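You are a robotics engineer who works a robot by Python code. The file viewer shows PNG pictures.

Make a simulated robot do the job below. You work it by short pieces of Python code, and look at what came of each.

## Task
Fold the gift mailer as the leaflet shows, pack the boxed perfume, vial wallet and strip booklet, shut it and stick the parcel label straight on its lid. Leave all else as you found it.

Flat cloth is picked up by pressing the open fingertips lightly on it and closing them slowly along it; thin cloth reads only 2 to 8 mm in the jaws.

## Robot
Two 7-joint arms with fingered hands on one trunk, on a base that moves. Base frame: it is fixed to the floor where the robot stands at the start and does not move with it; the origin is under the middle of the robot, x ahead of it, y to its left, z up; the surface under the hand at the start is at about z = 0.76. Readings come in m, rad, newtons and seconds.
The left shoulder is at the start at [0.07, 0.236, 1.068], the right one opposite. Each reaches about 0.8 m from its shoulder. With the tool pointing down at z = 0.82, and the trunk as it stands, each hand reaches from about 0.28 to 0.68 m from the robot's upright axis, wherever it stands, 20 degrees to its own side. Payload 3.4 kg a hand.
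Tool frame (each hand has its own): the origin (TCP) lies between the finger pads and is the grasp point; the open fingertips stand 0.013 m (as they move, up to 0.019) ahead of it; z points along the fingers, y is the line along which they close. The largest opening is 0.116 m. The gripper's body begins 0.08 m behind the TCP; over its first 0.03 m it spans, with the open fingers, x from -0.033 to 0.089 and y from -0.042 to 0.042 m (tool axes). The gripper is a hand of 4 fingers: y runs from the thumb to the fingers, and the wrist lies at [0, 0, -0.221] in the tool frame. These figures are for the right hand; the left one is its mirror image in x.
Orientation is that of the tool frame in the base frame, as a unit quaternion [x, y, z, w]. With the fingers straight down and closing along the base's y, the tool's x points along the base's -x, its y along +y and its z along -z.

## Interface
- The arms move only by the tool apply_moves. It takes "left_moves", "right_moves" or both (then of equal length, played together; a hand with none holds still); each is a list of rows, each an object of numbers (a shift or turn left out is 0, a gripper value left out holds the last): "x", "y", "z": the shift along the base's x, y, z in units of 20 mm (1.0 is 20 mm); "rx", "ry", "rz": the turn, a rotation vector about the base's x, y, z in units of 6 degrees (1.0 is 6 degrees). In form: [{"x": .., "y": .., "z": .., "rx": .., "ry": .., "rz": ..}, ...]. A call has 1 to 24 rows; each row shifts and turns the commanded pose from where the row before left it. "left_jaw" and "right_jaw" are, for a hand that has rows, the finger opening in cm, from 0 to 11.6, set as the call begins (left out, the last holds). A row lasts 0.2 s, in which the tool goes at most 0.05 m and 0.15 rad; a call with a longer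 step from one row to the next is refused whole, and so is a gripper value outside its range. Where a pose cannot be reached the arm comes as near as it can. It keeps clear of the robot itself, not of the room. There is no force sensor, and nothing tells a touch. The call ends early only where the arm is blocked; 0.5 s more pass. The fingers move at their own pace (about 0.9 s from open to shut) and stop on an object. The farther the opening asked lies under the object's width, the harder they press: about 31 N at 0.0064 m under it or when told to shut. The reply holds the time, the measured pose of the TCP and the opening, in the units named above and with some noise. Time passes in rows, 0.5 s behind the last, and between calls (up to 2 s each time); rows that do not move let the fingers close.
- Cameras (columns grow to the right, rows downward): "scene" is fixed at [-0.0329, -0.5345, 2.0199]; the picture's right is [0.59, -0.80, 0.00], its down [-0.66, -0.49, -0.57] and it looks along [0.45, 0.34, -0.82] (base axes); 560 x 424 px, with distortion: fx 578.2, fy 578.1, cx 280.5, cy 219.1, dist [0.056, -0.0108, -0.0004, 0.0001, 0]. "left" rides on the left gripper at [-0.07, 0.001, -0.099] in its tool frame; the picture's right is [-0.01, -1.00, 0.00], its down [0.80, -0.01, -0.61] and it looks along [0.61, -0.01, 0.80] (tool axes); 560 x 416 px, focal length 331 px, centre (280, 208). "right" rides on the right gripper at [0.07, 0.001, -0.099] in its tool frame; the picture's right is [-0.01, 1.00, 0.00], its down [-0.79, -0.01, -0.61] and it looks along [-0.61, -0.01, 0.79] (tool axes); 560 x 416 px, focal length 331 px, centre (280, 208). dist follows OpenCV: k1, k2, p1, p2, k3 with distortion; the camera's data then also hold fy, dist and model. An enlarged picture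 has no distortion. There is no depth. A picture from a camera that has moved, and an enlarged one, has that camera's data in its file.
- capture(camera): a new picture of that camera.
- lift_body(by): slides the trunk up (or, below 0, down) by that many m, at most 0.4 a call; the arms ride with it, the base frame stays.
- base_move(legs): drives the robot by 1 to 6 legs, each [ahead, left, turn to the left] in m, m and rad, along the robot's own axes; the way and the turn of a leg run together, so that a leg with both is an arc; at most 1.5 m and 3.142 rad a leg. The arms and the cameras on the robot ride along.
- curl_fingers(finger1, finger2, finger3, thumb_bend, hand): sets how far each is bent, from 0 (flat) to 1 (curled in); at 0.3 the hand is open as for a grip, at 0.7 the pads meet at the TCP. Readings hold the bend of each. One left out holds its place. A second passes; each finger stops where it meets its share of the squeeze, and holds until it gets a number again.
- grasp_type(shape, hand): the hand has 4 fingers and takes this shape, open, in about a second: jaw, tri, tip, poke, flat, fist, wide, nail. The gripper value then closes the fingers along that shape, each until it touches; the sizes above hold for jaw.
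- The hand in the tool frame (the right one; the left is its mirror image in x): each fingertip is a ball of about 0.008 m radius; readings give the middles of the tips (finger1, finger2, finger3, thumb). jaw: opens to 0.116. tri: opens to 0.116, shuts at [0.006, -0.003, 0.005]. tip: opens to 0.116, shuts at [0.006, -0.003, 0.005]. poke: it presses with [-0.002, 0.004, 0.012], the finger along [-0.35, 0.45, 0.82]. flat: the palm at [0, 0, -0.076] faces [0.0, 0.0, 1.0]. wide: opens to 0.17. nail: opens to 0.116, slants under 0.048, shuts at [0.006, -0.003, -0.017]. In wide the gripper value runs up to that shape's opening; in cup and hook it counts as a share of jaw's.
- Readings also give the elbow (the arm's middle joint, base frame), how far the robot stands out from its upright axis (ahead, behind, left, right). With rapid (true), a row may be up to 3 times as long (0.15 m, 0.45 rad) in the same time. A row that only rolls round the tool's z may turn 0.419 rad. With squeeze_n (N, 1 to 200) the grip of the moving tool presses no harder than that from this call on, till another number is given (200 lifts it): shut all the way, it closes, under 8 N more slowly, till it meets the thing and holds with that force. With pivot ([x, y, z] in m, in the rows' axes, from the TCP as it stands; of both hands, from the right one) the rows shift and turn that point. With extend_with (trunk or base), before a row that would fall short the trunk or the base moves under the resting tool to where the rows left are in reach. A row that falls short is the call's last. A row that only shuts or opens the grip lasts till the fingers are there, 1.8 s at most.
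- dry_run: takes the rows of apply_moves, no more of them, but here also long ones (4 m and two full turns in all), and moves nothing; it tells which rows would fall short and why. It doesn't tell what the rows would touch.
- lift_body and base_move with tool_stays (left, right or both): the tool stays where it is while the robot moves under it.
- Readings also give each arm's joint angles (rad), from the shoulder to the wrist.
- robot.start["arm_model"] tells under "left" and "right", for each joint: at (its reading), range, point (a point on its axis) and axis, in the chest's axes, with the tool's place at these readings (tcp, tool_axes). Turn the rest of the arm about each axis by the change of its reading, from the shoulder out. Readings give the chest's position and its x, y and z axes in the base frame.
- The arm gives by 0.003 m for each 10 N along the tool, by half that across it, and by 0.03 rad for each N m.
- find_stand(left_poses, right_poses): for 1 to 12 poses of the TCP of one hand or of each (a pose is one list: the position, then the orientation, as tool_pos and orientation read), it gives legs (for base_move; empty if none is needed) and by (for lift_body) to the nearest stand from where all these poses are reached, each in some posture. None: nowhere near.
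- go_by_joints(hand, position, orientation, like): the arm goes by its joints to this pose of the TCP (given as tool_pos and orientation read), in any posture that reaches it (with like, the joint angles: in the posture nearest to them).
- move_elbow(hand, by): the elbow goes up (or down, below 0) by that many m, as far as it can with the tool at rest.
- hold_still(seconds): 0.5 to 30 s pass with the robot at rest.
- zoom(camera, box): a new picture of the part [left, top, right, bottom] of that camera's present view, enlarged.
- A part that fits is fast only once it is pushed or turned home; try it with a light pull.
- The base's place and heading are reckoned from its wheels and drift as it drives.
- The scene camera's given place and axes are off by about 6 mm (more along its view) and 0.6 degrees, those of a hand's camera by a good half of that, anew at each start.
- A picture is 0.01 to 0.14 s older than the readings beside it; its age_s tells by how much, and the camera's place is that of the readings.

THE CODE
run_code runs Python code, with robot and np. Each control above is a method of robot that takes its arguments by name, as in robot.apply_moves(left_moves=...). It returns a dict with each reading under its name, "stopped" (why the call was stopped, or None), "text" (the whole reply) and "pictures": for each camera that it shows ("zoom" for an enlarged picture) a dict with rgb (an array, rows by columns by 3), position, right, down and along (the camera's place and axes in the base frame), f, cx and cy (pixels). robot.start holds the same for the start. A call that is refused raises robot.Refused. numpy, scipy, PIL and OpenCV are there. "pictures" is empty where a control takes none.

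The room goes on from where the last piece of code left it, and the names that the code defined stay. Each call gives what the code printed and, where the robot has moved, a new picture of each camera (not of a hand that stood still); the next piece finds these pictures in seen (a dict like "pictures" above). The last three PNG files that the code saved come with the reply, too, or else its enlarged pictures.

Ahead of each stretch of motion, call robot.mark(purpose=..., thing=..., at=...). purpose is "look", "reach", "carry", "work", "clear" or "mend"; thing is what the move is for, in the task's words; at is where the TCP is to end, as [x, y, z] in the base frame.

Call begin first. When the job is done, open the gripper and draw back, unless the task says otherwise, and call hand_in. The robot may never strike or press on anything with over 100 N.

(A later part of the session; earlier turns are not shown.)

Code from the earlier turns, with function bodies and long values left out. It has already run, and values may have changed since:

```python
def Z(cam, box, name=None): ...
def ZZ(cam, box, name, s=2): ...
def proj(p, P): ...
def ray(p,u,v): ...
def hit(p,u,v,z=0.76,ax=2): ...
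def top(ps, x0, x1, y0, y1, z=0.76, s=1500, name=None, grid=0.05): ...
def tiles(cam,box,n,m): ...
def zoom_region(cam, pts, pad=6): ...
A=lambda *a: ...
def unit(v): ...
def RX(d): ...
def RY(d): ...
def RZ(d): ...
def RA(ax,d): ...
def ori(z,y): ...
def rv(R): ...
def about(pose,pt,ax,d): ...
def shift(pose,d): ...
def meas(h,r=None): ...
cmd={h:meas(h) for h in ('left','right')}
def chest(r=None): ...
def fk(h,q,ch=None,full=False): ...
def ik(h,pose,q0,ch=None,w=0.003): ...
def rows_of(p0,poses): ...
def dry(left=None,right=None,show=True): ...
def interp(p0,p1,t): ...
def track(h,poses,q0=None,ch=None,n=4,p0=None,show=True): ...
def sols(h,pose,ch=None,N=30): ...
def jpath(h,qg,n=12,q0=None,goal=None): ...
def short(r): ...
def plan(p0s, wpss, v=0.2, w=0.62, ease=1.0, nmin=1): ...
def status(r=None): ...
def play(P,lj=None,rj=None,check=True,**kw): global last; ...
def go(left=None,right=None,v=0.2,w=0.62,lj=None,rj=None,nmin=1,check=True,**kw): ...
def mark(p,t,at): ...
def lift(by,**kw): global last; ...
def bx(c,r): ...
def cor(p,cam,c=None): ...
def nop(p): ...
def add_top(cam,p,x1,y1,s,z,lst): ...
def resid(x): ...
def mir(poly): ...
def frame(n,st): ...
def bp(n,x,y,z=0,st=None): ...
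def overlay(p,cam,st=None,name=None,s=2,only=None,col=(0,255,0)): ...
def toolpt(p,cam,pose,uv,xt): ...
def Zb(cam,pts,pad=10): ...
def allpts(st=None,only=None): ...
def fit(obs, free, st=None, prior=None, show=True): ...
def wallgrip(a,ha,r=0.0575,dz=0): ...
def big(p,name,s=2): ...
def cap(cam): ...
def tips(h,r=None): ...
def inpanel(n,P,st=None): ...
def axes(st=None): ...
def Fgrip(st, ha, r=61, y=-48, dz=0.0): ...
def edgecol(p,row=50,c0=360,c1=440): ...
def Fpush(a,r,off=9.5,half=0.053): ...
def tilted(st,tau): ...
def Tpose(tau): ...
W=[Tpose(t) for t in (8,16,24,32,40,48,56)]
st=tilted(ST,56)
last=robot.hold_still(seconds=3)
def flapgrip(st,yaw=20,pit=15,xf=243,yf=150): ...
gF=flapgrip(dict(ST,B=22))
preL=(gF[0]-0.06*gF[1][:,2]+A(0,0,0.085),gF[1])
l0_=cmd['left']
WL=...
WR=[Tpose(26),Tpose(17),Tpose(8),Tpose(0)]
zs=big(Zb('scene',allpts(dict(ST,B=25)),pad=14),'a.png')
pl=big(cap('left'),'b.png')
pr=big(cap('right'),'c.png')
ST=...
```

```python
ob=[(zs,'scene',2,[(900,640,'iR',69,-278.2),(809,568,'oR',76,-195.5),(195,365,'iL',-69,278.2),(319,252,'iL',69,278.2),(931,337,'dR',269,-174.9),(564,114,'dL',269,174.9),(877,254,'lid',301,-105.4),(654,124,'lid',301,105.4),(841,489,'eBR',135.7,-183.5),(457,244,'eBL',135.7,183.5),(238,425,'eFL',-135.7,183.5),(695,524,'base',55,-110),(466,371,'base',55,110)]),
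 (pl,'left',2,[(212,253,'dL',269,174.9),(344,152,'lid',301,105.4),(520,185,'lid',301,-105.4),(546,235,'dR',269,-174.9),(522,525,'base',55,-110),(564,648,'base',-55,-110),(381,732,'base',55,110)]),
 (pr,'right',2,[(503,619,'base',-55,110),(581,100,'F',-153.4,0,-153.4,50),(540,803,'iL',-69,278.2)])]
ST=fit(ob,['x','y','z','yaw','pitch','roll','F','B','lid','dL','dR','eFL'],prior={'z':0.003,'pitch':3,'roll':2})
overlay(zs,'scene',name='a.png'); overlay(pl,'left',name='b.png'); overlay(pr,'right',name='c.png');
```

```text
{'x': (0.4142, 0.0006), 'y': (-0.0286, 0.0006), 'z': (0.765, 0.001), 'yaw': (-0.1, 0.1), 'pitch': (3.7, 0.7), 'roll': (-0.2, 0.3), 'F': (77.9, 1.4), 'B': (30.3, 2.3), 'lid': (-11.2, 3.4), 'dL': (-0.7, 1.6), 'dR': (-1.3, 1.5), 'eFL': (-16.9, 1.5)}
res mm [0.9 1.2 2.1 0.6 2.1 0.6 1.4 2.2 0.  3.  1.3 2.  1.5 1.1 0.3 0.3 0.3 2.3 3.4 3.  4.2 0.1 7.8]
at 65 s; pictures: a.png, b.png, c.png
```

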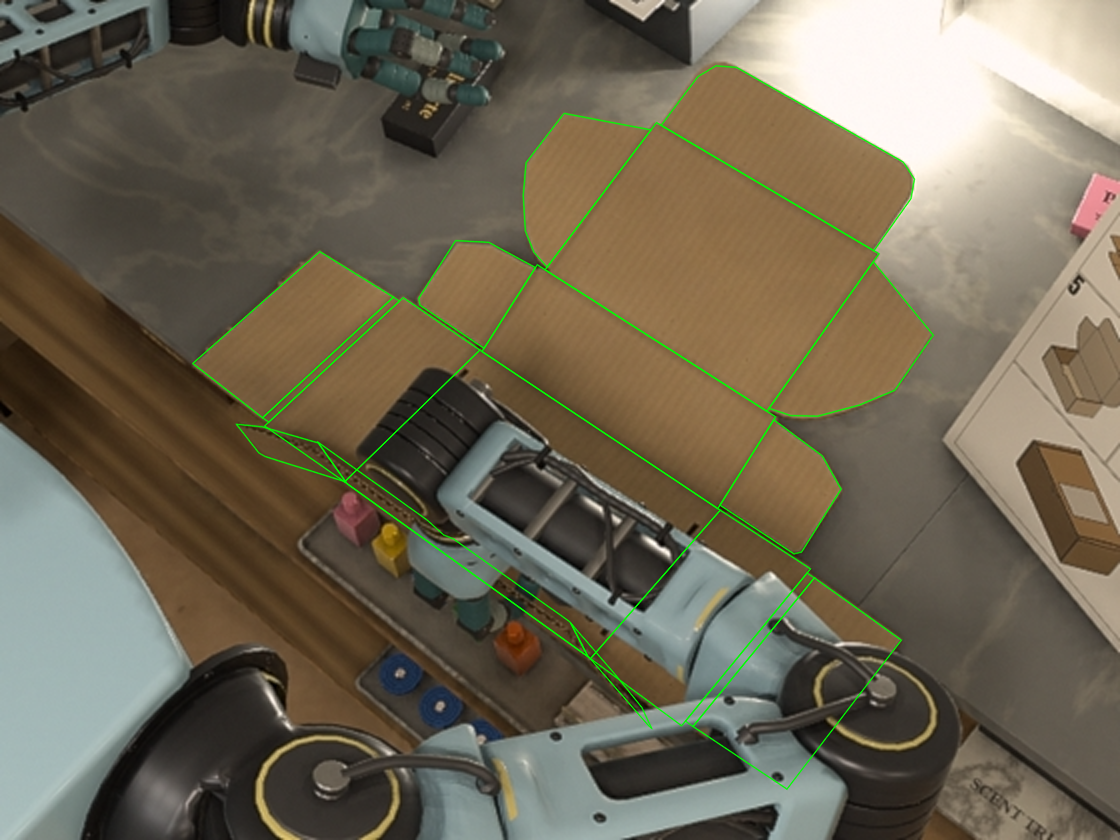

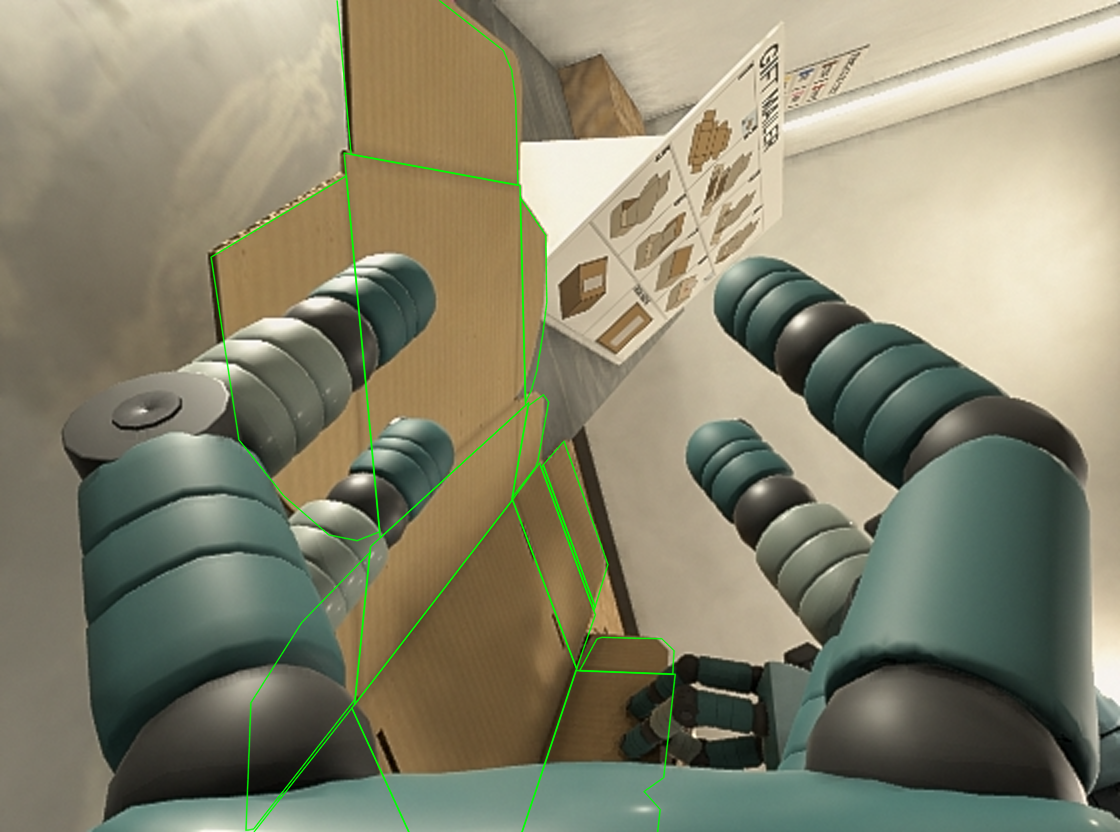

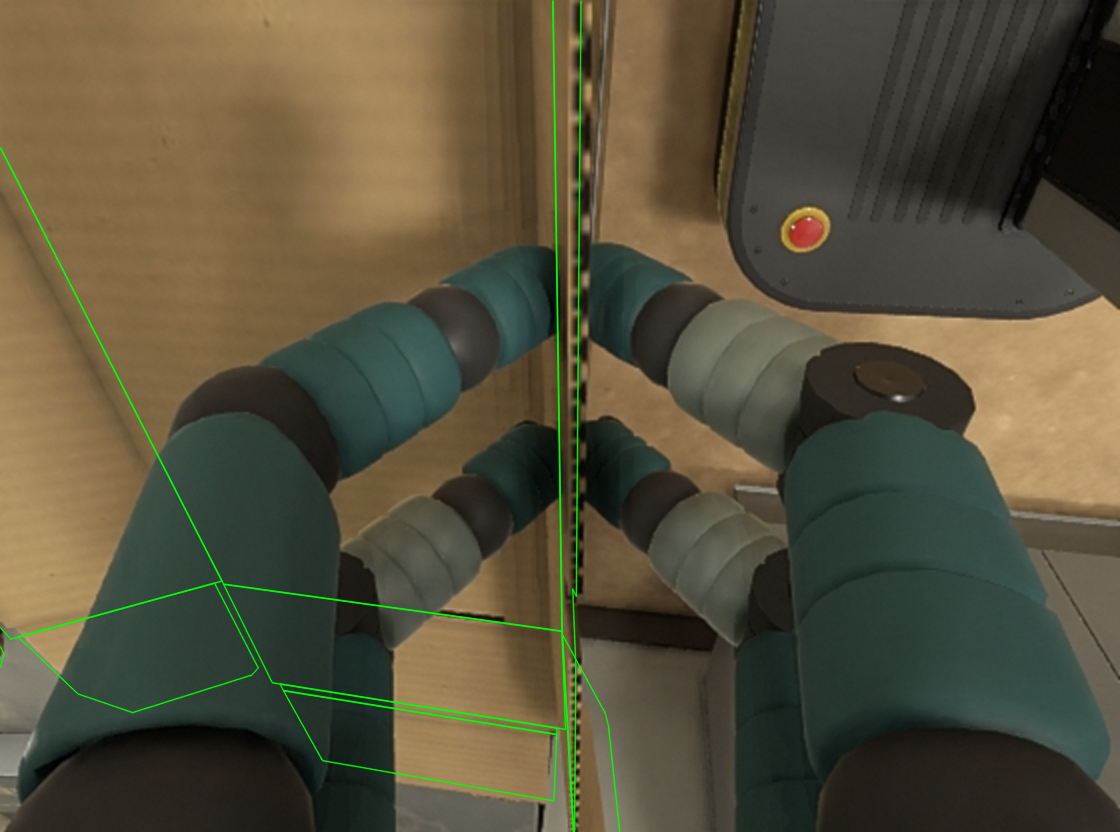

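```python
zl=ZZ('left',[220,160,360,390],'a.png')
overlay(zl,'left',name='b.png');
```

```text
at 65 s; pictures: a.png, b.png
```

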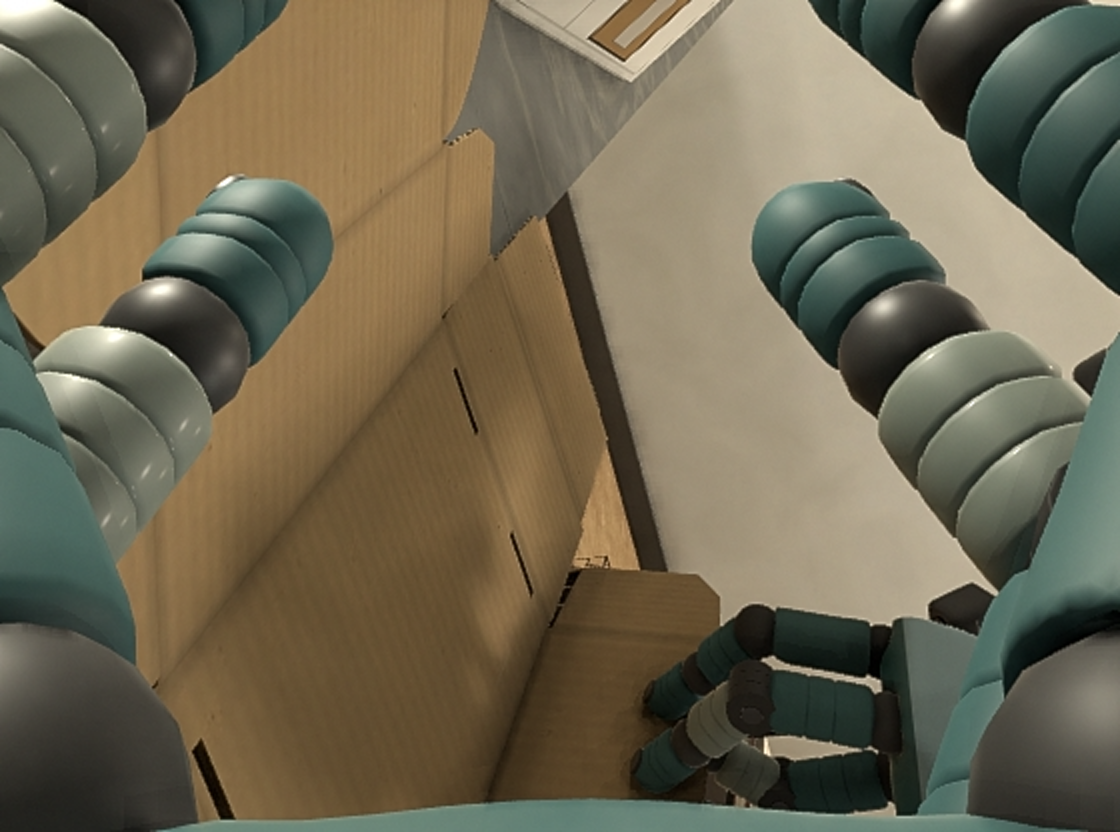

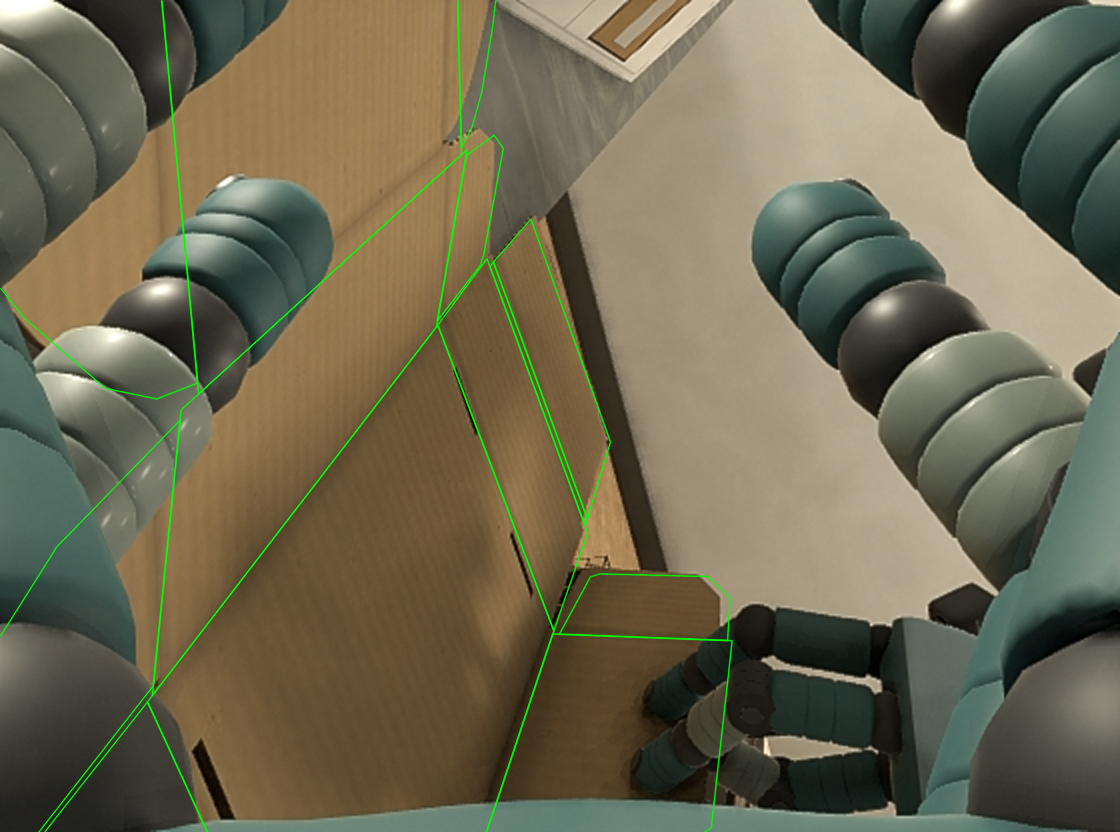

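```python
ob2=ob+[(zl,'left',2,[(445,143,'B',154.1,-113.3),(445,317,'B',75,-113.3),(157,686,'B',75,113.3),(456,369,'base',55,-110),(532,595,'base',-55,-110),(198,741,'base',55,110)])]
ST=fit(ob2,['x','y','z','yaw','pitch','F','B','eFL','eFR'],dict(ST,lid=0,dL=0,dR=0,roll=0),prior={'z':0.003,'pitch':3,'roll':2})
gF=flapgrip(ST,yaw=20,pit=14,xf=240,yf=150); print(gF[0])
mark('reach','gift mailer lid flap',gF[0])
lift(-0.08,tool_stays='right'); status()
mid=(gF[0]-0.04*gF[1][:,2]+A(0,0,0.002),gF[1])
go(left=[mid,gF],v=0.08)
status()
overlay(cap('left'),'left',name='a.png');
```

```text
{'x': (0.414, 0.0004), 'y': (-0.0292, 0.0005), 'z': (0.7654, 0.0006), 'yaw': (0.0, 0.1), 'pitch': (3.1, 0.6), 'F': (78.5, 1.2), 'B': (22.3, 0.7), 'eFL': (-16.4, 1.4), 'eFR': (-12.5, 30.0)}
res mm [1.5 1.6 2.  0.7 3.4 1.4 2.5 3.3 2.1 1.6 0.7 2.3 1.5 0.3 1.  0.9 1.5 1.5 3.  2.2 4.7 0.1 8.5 0.5 4.7 2.2 2.2 2.2 3.1]
[0.6423 0.1242 0.816 ]
left [0.6163 0.1802 0.8396] err mm [0. 0. 0.] deg [0. 0. 0.] w 0.0499 q [ 0.76  0.74 -0.92  1.03 -0.48  0.98 -2.15] elb [0.23 0.4  0.95]
right [ 0.3293 -0.0772  0.8299] err mm [-1.9 -0.3  1.2] deg [0.2 0.  0.1] w 0.0 q [ 1.26  0.66 -1.48  2.31  1.22 -1.66 -1.52] elb [ 0.29 -0.38  1.03]
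stopped None t 67.0 chest [0.004, 0.0005, 1.1002] base [-0.0016, -0.0011, -0.0]
left [0.6419 0.1258 0.8173] err mm [-0.4  1.6  1.3] deg [ 0.7 -0.  -0.1] w 0.0494 q [ 0.85  0.53 -0.96  0.81 -0.54  0.97 -2.15] elb [0.27 0.35 0.95]
right [ 0.3298 -0.0767  0.8303] err mm [-1.4  0.2  1.6] deg [ 0.2 -0.   0. ] w 0.0 q [ 1.26  0.66 -1.48  2.31  1.21 -1.66 -1.52] elb [ 0.29 -0.38  1.03]
stopped None t 68.6 chest [0.0029, -0.0007, 1.0997] base [-0.0016, -0.0011, -0.0]
at 69 s; pictures: scene, left, a.png
```

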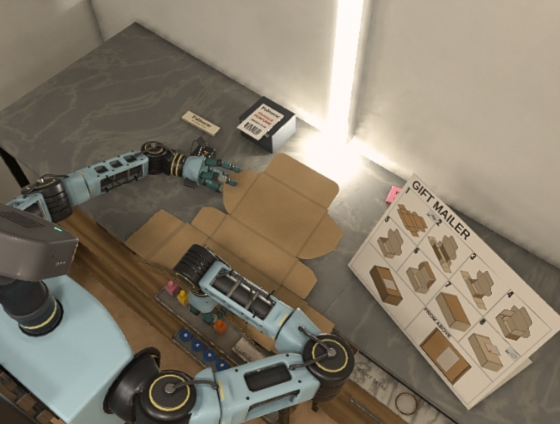

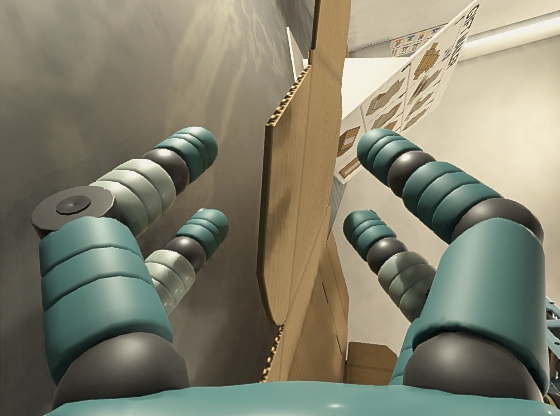

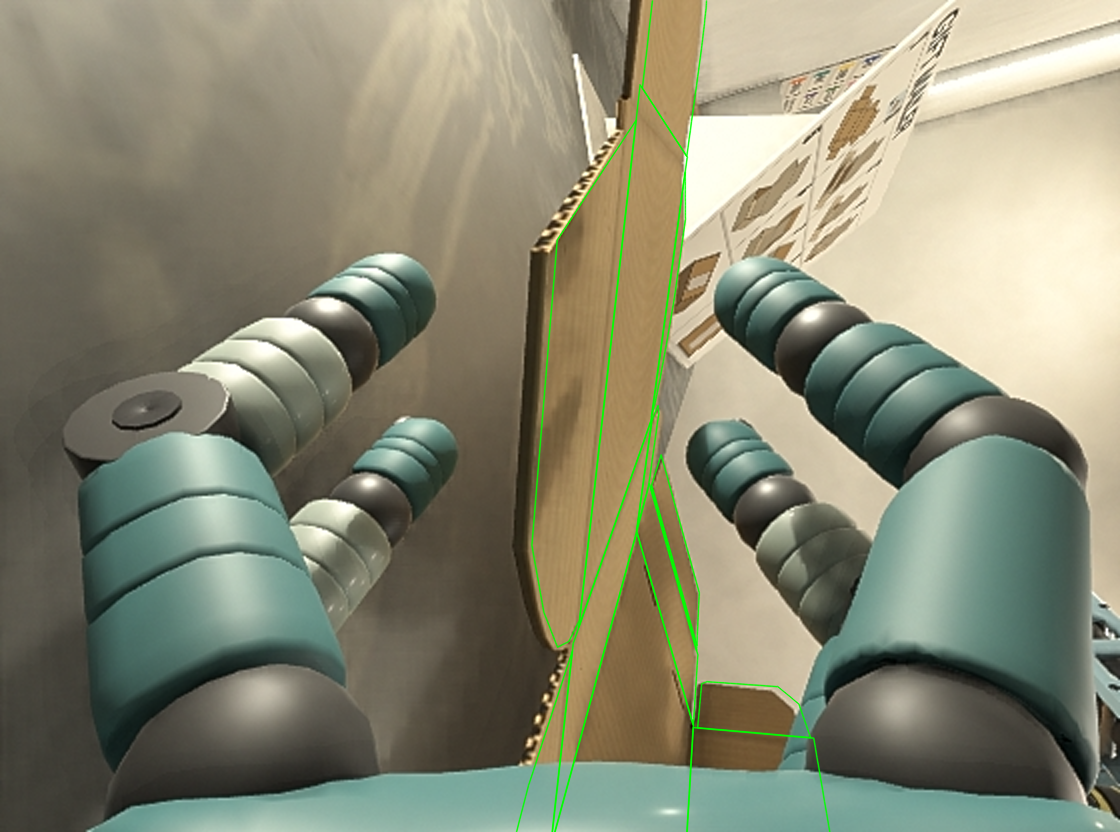

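```python
mark('reach','gift mailer lid flap',gF[0])
go(left=[shift(gF,(0,0,0.002))],lj=0,nmin=1)
go(left=[cmd['left']],nmin=1)
print(last['left_fingertips'],last['left_width'])
wa=ST['B']-ST['pitch']
ST.update(z=0.7608,pitch=0,F=81,B=wa+0.7,x=0.414,y=-0.029,yaw=0)
gR=Fgrip(ST,83,r=17,y=50)
mark('reach','gift mailer front wall',gR[0])
go(right=[cmd['right']],rj=2.4,nmin=1)
go(right=[Fgrip(ST,83,r=58,y=0),Fgrip(ST,83,r=38,y=42),gR],v=0.1)
status()
pr=cap('right'); pl=cap('left')
overlay(Zb('scene',allpts(),pad=14),'scene',name='a.png'); overlay(pr,'right',name='b.png'); overlay(pl,'left',name='c.png');
```

```text
[[-0.019, 0.0072, 0.0043], [0.0186, 0.0071, 0.0042], [0.0188, -0.006, 0.0038], [-0.0186, -0.0049, 0.0028]] 0.0
left [0.6416 0.1249 0.818 ] err mm [-0.7  0.7  0. ] deg [ 0.2 -0.1 -0.1] w 0.0 q [ 0.84  0.52 -0.96  0.81 -0.54  0.98 -2.16] elb [0.27 0.35 0.95]
right [0.335  0.0208 0.7834] err mm [-1.1 -0.1  1.9] deg [0.1 0.3 0. ] w 0.0255 q [ 1.2   0.28 -1.59  2.    1.08 -1.62 -1.43] elb [ 0.32 -0.29  1.  ]
stopped None t 74.3 chest [0.0028, 0.0011, 1.0999] base [-0.0016, -0.0011, -0.0]
at 74 s; pictures: scene, right, left, a.png, b.png, c.png
```

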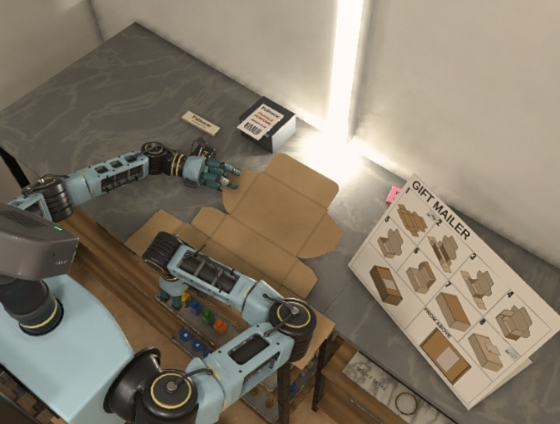

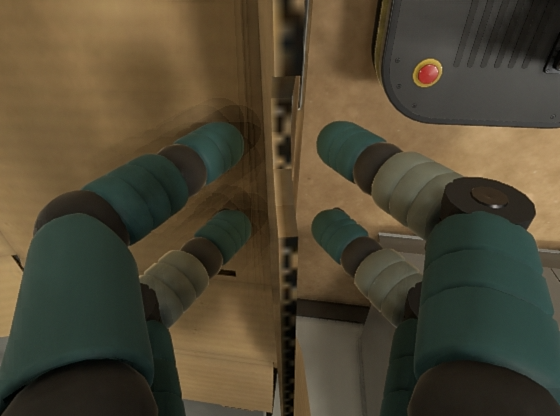

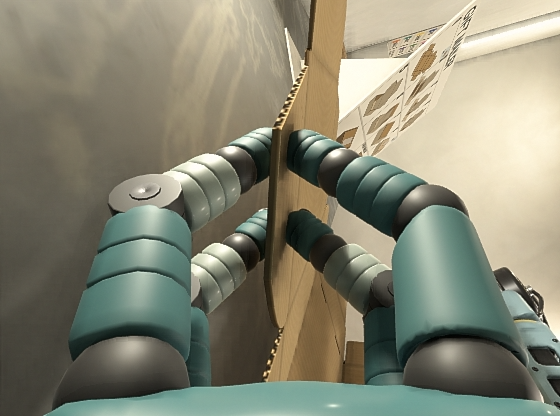

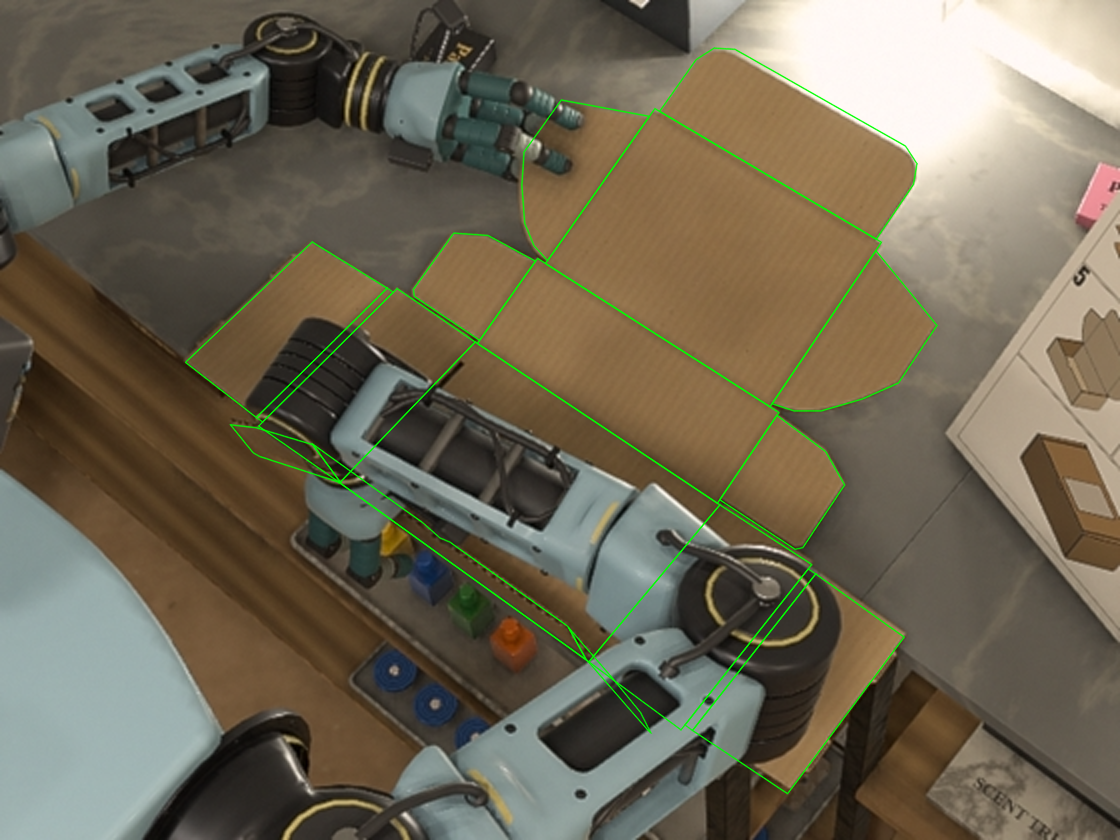

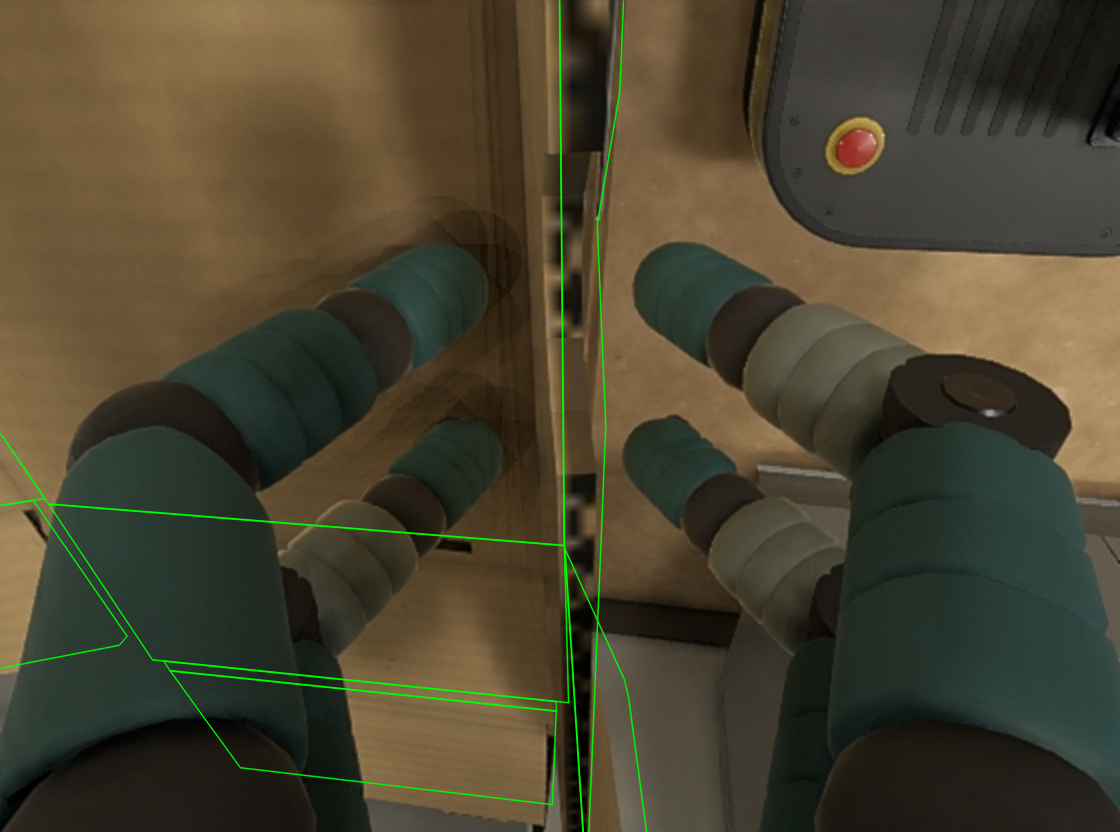

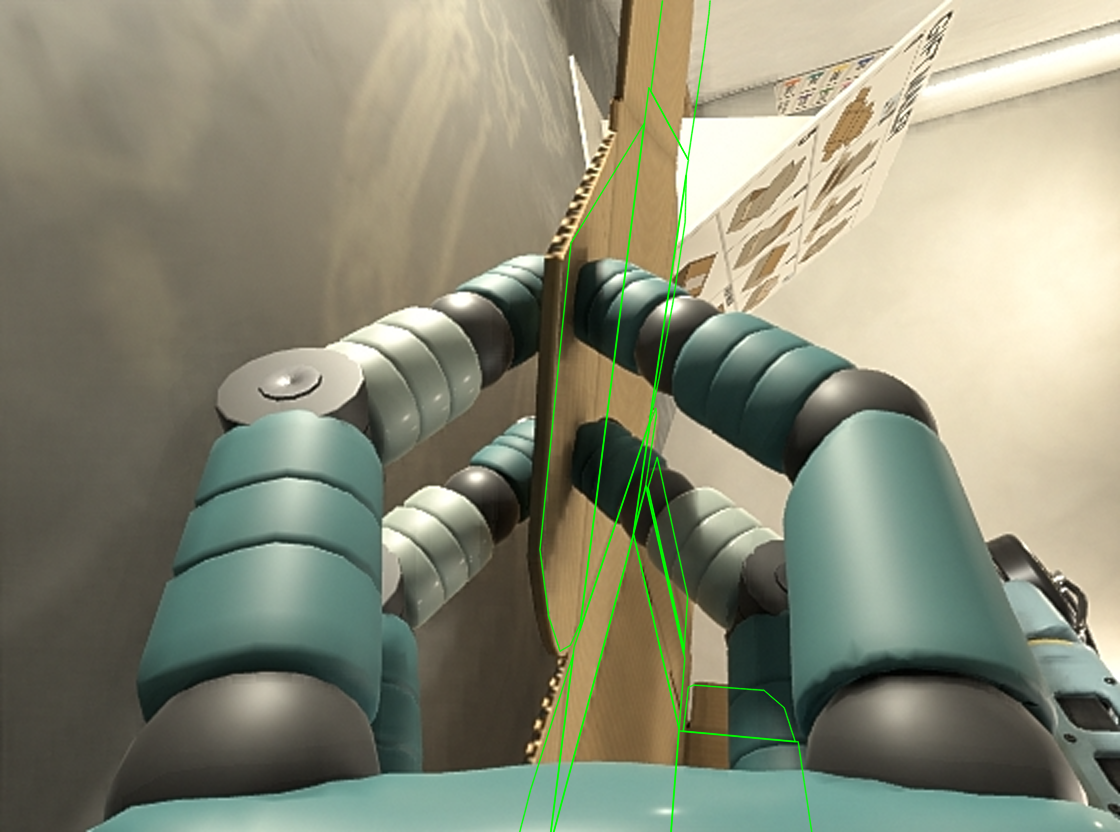

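```python
ST['B']=19.0
def Lfold(a,yaw=20,pit=14,xf=240,yf=150,dz=0.002,lag=0):
    p=flapgrip(dict(ST,B=a,lid=0),yaw,pit,xf,yf)
    if lag: p=(p[0],RA(axes()[1],lag)@p[1])
    return shift(p,(0,0,dz))
print(Lfold(19)[0],cmd['left'][0])
mark('work','fold back wall',Lfold(52,pit=0)[0])
go(left=[Lfold(a,pit=14*(52-a)/33) for a in (27,35,43,52)],right=[gR]*4,v=0.07,rj=0.8)
go(right=[gR],rj=0,nmin=1)
status(); print(last['left_fingertips'],last['right_fingertips'])
st=dict(ST,B=52)
overlay(Zb('scene',allpts(st),pad=14),'scene',st,name='a.png'); overlay(cap('left'),'left',st,name='c.png');
```

```text
[0.6427 0.1242 0.8168] [0.6423 0.1242 0.818 ]
left [0.5904 0.1228 0.8911] err mm [ 1.2 -1.5 -0.3] deg [ 0.1 -0.2  0.5] w 0.0 q [ 0.7   0.49 -0.69  0.87 -0.43  1.3  -2.79] elb [0.25 0.35 0.92]
right [0.3348 0.0206 0.7831] err mm [-1.3 -0.3  1.6] deg [0.2 0.2 0. ] w 0.0025 q [ 1.2   0.28 -1.59  2.    1.08 -1.62 -1.43] elb [ 0.32 -0.29  1.  ]
stopped None t 78.3 chest [0.0029, 0.0011, 1.0998] base [-0.0016, -0.0011, -0.0]
[[-0.0188, 0.0072, 0.0044], [0.019, 0.007, 0.004], [0.0188, -0.006, 0.0038], [-0.0185, -0.0058, 0.0022]] [[0.0186, 0.0086, 0.0027], [-0.019, 0.0095, 0.0042], [-0.0194, -0.0036, 0.0034], [0.0184, -0.0043, 0.0021]]
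at 78 s; pictures: scene, right, left, a.png, c.png
```

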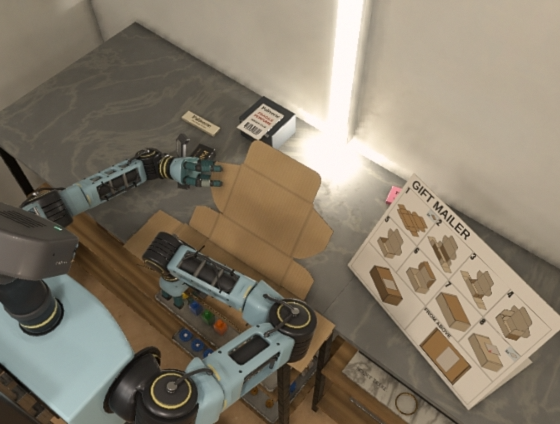

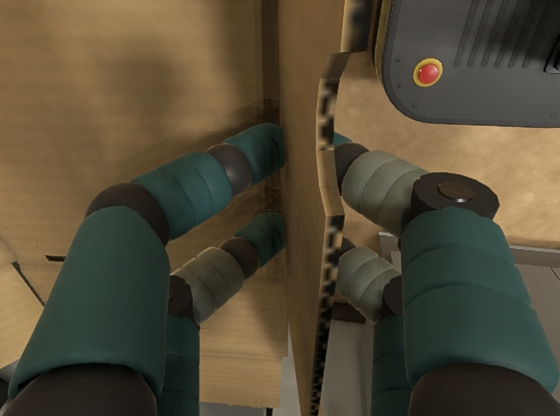

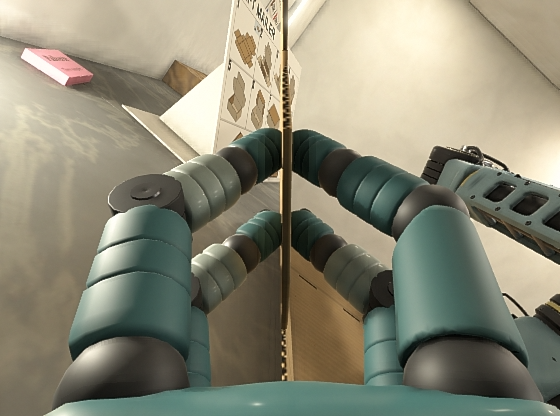

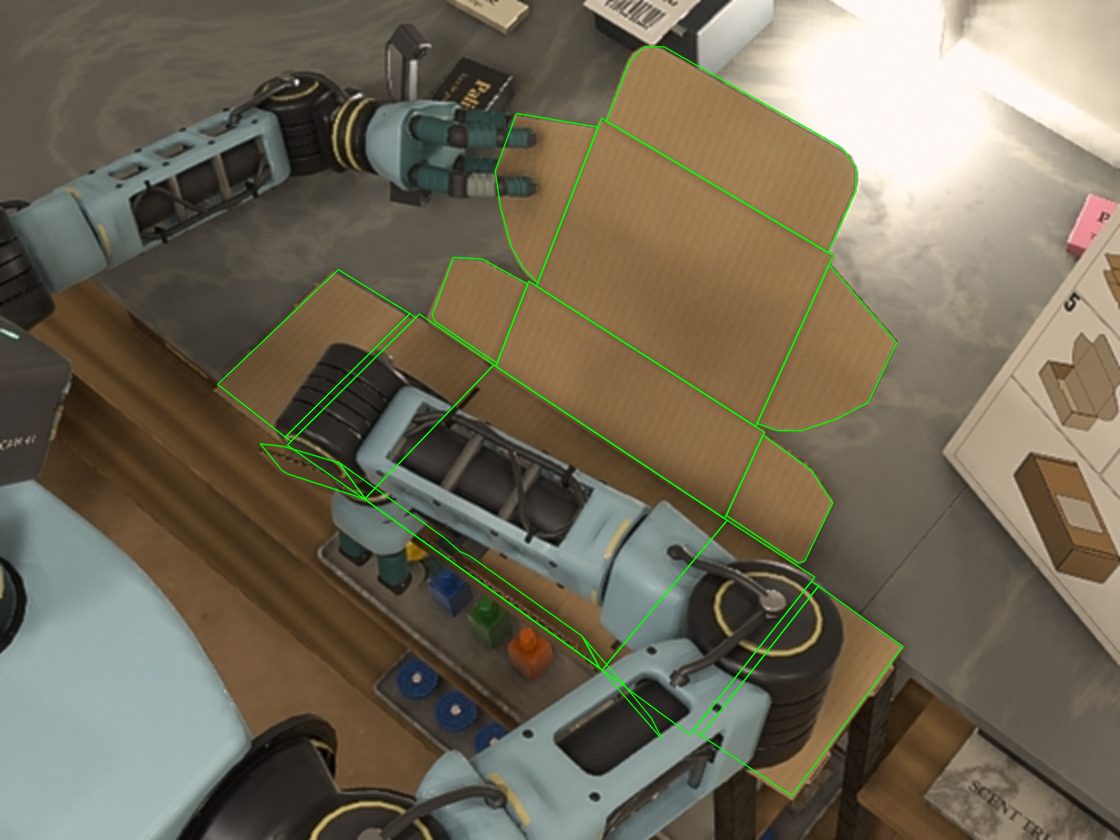

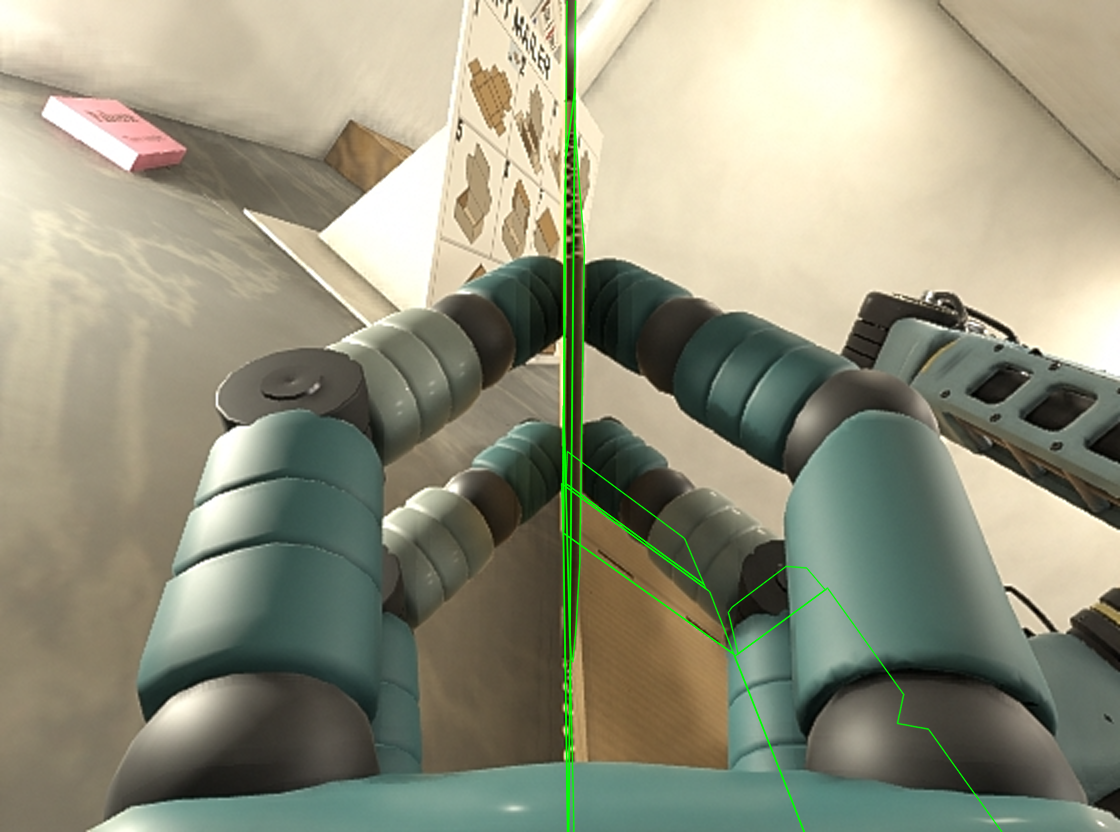

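```python
for amax in (62,68,74,80):
    r=dry(left=[Lfold(a,pit=0) for a in np.arange(56,amax+1,3)],show=False); print(amax,short(r))
def flip(p): return (p[0],p[1]@RZ(180))
q=np.array(last['left_joint angles']); q[6]+=np.pi
track('left',[flip(Lfold(30,yaw=18,pit=6,xf=243))]+[flip(Lfold(a,yaw=18,pit=0,xf=243)) for a in (45,62)]+[flip(Lfold(a,yaw=-10,pit=0,xf=226,yf=103)) for a in (62,80,100,120,145)],q0=q,p0=flip(cmd['left']),n=2);
```

```text
62 every row is in reach
68 every row is in reach
74 every row is in reach
80 every row is in reach
[0.6326 0.1243 0.8463] q [ 0.86  0.41 -0.83  0.59 -0.5   1.24  0.71] err 0.000 elbow [0.28 0.33 0.95]
[0.6063 0.1244 0.8804] q [ 0.82  0.42 -0.75  0.64 -0.45  1.38  0.45] err 0.000 elbow [0.27 0.33 0.94]
[0.5668 0.1244 0.9096] q [ 0.67  0.53 -0.67  0.97 -0.45  1.33  0.25] err 0.000 elbow [0.24 0.36 0.92]
[0.5598 0.0776 0.8963] q [ 0.94  0.52 -0.91  0.96 -0.75  1.37  0.45] err 0.000 elbow [0.28 0.35 0.97]
[0.515  0.0776 0.9117] q [ 0.77  0.72 -0.82  1.39 -0.78  1.18  0.28] err 0.000 elbow [0.24 0.4  0.96]
[0.4625 0.0776 0.9117] q [ 0.54  0.89 -0.71  1.73 -0.81  1.   -0.01] err 0.000 elbow [0.19 0.44 0.95]
[0.4132 0.0776 0.8938] q [ 0.26  0.98 -0.57  1.95 -0.81  0.86 -0.41] err 0.000 elbow [0.13 0.46 0.95]
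[0.3649 0.0776 0.8495] q [-0.12  0.93 -0.4   2.03 -0.84  0.82 -1.03] err 0.000 elbow [0.08 0.45 0.93]
at 78 s; pictures: scene
```

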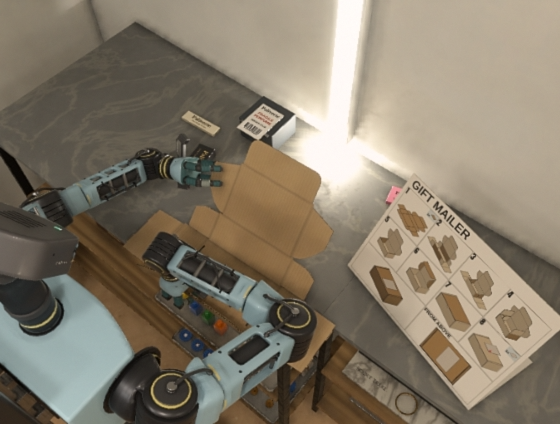

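```python
for yaw,xf,yf in ((20,240,150),(20,215,97),(10,222,101),(-10,226,107)):
    aa=list(np.arange(58,146,5))
    r=dry(left=[Lfold(a,pit=0,yaw=yaw,xf=xf,yf=yf) for a in aa],show=False); print(yaw,xf,r['text'].split('\n')[0][:260])
for pit in (-25,25):
    r=dry(left=[Lfold(a,pit=pit*min(1,(a-52)/30)) for a in aa],show=False); print('pit',pit,r['text'].split('\n')[0][:260])
```

```text
20 240 left hand would fall short: row 9, 10, 11, 12, 13, 14, 15, 16, 17, 18 (row 9: joint 6, 7 at its end (1 is at the shoulder); short by 0.005 m and 0.035 rad; another posture of the arm reaches the last pose; with extend_with the robot looks for a place from whic
20 215 left hand would fall short: row 8, 9, 10, 11, 12, 13, 14, 15, 16, 17, 18 (row 8: joint 7 at its end (1 is at the shoulder); short by 0.011 m and 0.105 rad; another posture of the arm reaches the last pose; with extend_with the robot looks for a place from whic
10 222 left hand would fall short: row 9, 10, 11, 12, 13, 14, 15, 16, 17, 18 (row 9: joint 7 at its end (1 is at the shoulder); short by 0.008 m and 0.07 rad; another posture of the arm reaches the last pose; with extend_with the robot looks for a place from which th
-10 226 left hand would fall short: row 12, 13, 14, 15, 16, 17, 18 (row 12: joint 7 at its end (1 is at the shoulder); short by 0.012 m and 0.105 rad; another posture of the arm reaches the last pose; with extend_with the robot looks for a place from which the rows ar
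pit -25 left hand would fall short: row 4, 5, 6, 7, 8, 9, 10, 11, 12, 13, 14, 15, 16, 17, 18 (row 4: joint 6, 7 at its end (1 is at the shoulder); short by 0.005 m and 0.07 rad; another posture of the arm reaches the last pose; with extend_with the robot looks for a p
pit 25 left hand would fall short: row 10, 11, 12, 13, 14, 15, 16, 17, 18 (row 10: joint 7 at its end (1 is at the shoulder); short by 0.012 m and 0.07 rad; another posture of the arm reaches the last pose; with extend_with the robot looks for a place from which the
at 78 s; pictures: scene
```

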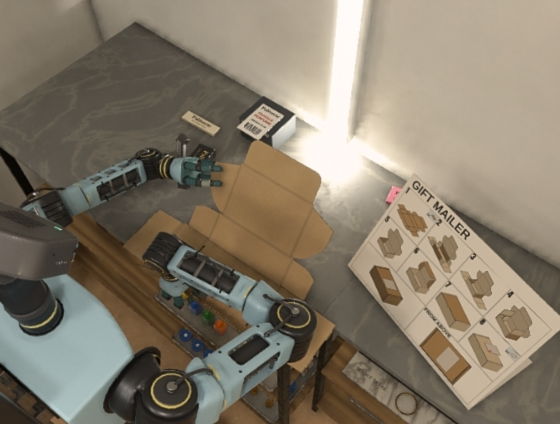

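```python
import re
def firstfail(r):
    m=re.search(r'fall short: row (\d+)',r['text']); return int(m.group(1)) if m else None
aa=list(np.arange(62,146,4))
for yaw,xf,yf in ((-10,226,107),(-18,232,108),(-26,238,108)):
  for pit in (0,7):
    r=dry(left=[Lfold(a,pit=pit,yaw=yaw,xf=xf,yf=yf) for a in aa],show=False); k=firstfail(r); print(yaw,pit,k and aa[k-1],r['text'].split('(')[1][:60] if k else '')
```

```text
-10 0 110 row 13: joint 7 at its end 
-10 7 110 row 13: joint 7 at its end 
-18 0 118 row 15: joint 7 at its end 
-18 7 118 row 15: joint 7 at its end 
-26 0 126 row 17: joint 7 at its end 
-26 7 126 row 17: joint 7 at its end
at 78 s; pictures: scene
```

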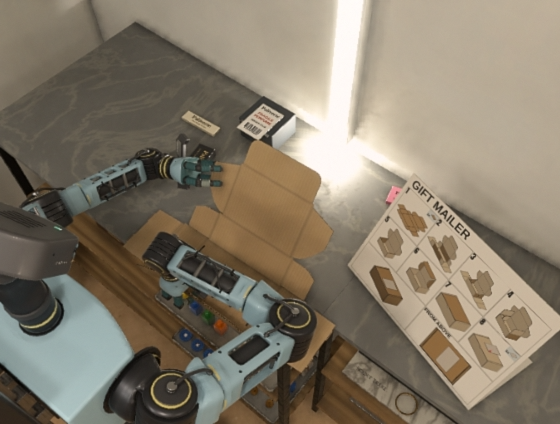

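```python
W=[Lfold(57,12,0,238,142),Lfold(62,-6,0,232,124),Lfold(66,-20,0,226,110)]
mark('work','fold back wall',Lfold(108,-20,0,226,110)[0])
go(left=W,v=0.06,w=0.45,lj=1.2)
overlay(cap('left'),'left',dict(ST,B=64),name='b.png')
go(left=[cmd['left']],lj=0,squeeze_n=40)
print(last['left_fingertips'])
go(left=[Lfold(a,-20,0,226,110,dz=dz) for a,dz in ((76,.002),(86,.001),(97,0),(108,-.001))],v=0.07,w=0.4)
status(); print(last['left_fingertips'],last['right_fingertips'])
st=dict(ST,B=108)
zs=Zb('scene',allpts(st),pad=14); pl=cap('left')
overlay(zs,'scene',st,name='a.png'); overlay(pl,'left',st,name='c.png');
```

```text
[[-0.0193, 0.0099, 0.0035], [0.0192, 0.0039, 0.0029], [0.0191, -0.0084, 0.0039], [-0.0185, -0.0019, 0.0026]]
left [0.4421 0.0834 0.9053] err mm [ 0.3 -1.   1. ] deg [ 0.1 -0.9  0.1] w 0.0019 q [ 0.36  0.93 -0.5   1.97 -1.13  0.96 -3.02] elb [0.16 0.45 0.94]
right [0.3339 0.0219 0.7809] err mm [-2.2  1.  -0.6] deg [0.2 0.4 0.2] w 0.0029 q [ 1.2   0.28 -1.59  2.    1.08 -1.62 -1.44] elb [ 0.32 -0.29  1.  ]
stopped None t 85.0 chest [0.0027, 0.002, 1.0967] base [-0.0016, -0.0011, -0.0]
[[-0.0191, 0.0084, 0.0033], [0.0192, 0.0064, 0.0041], [0.0193, -0.0057, 0.003], [-0.0184, -0.0031, 0.0016]] [[0.019, 0.0083, 0.0025], [-0.019, 0.0095, 0.0042], [-0.0186, -0.0028, 0.003], [0.0184, -0.0043, 0.0021]]
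at 85 s; pictures: scene, left, b.png, a.png, c.png
```

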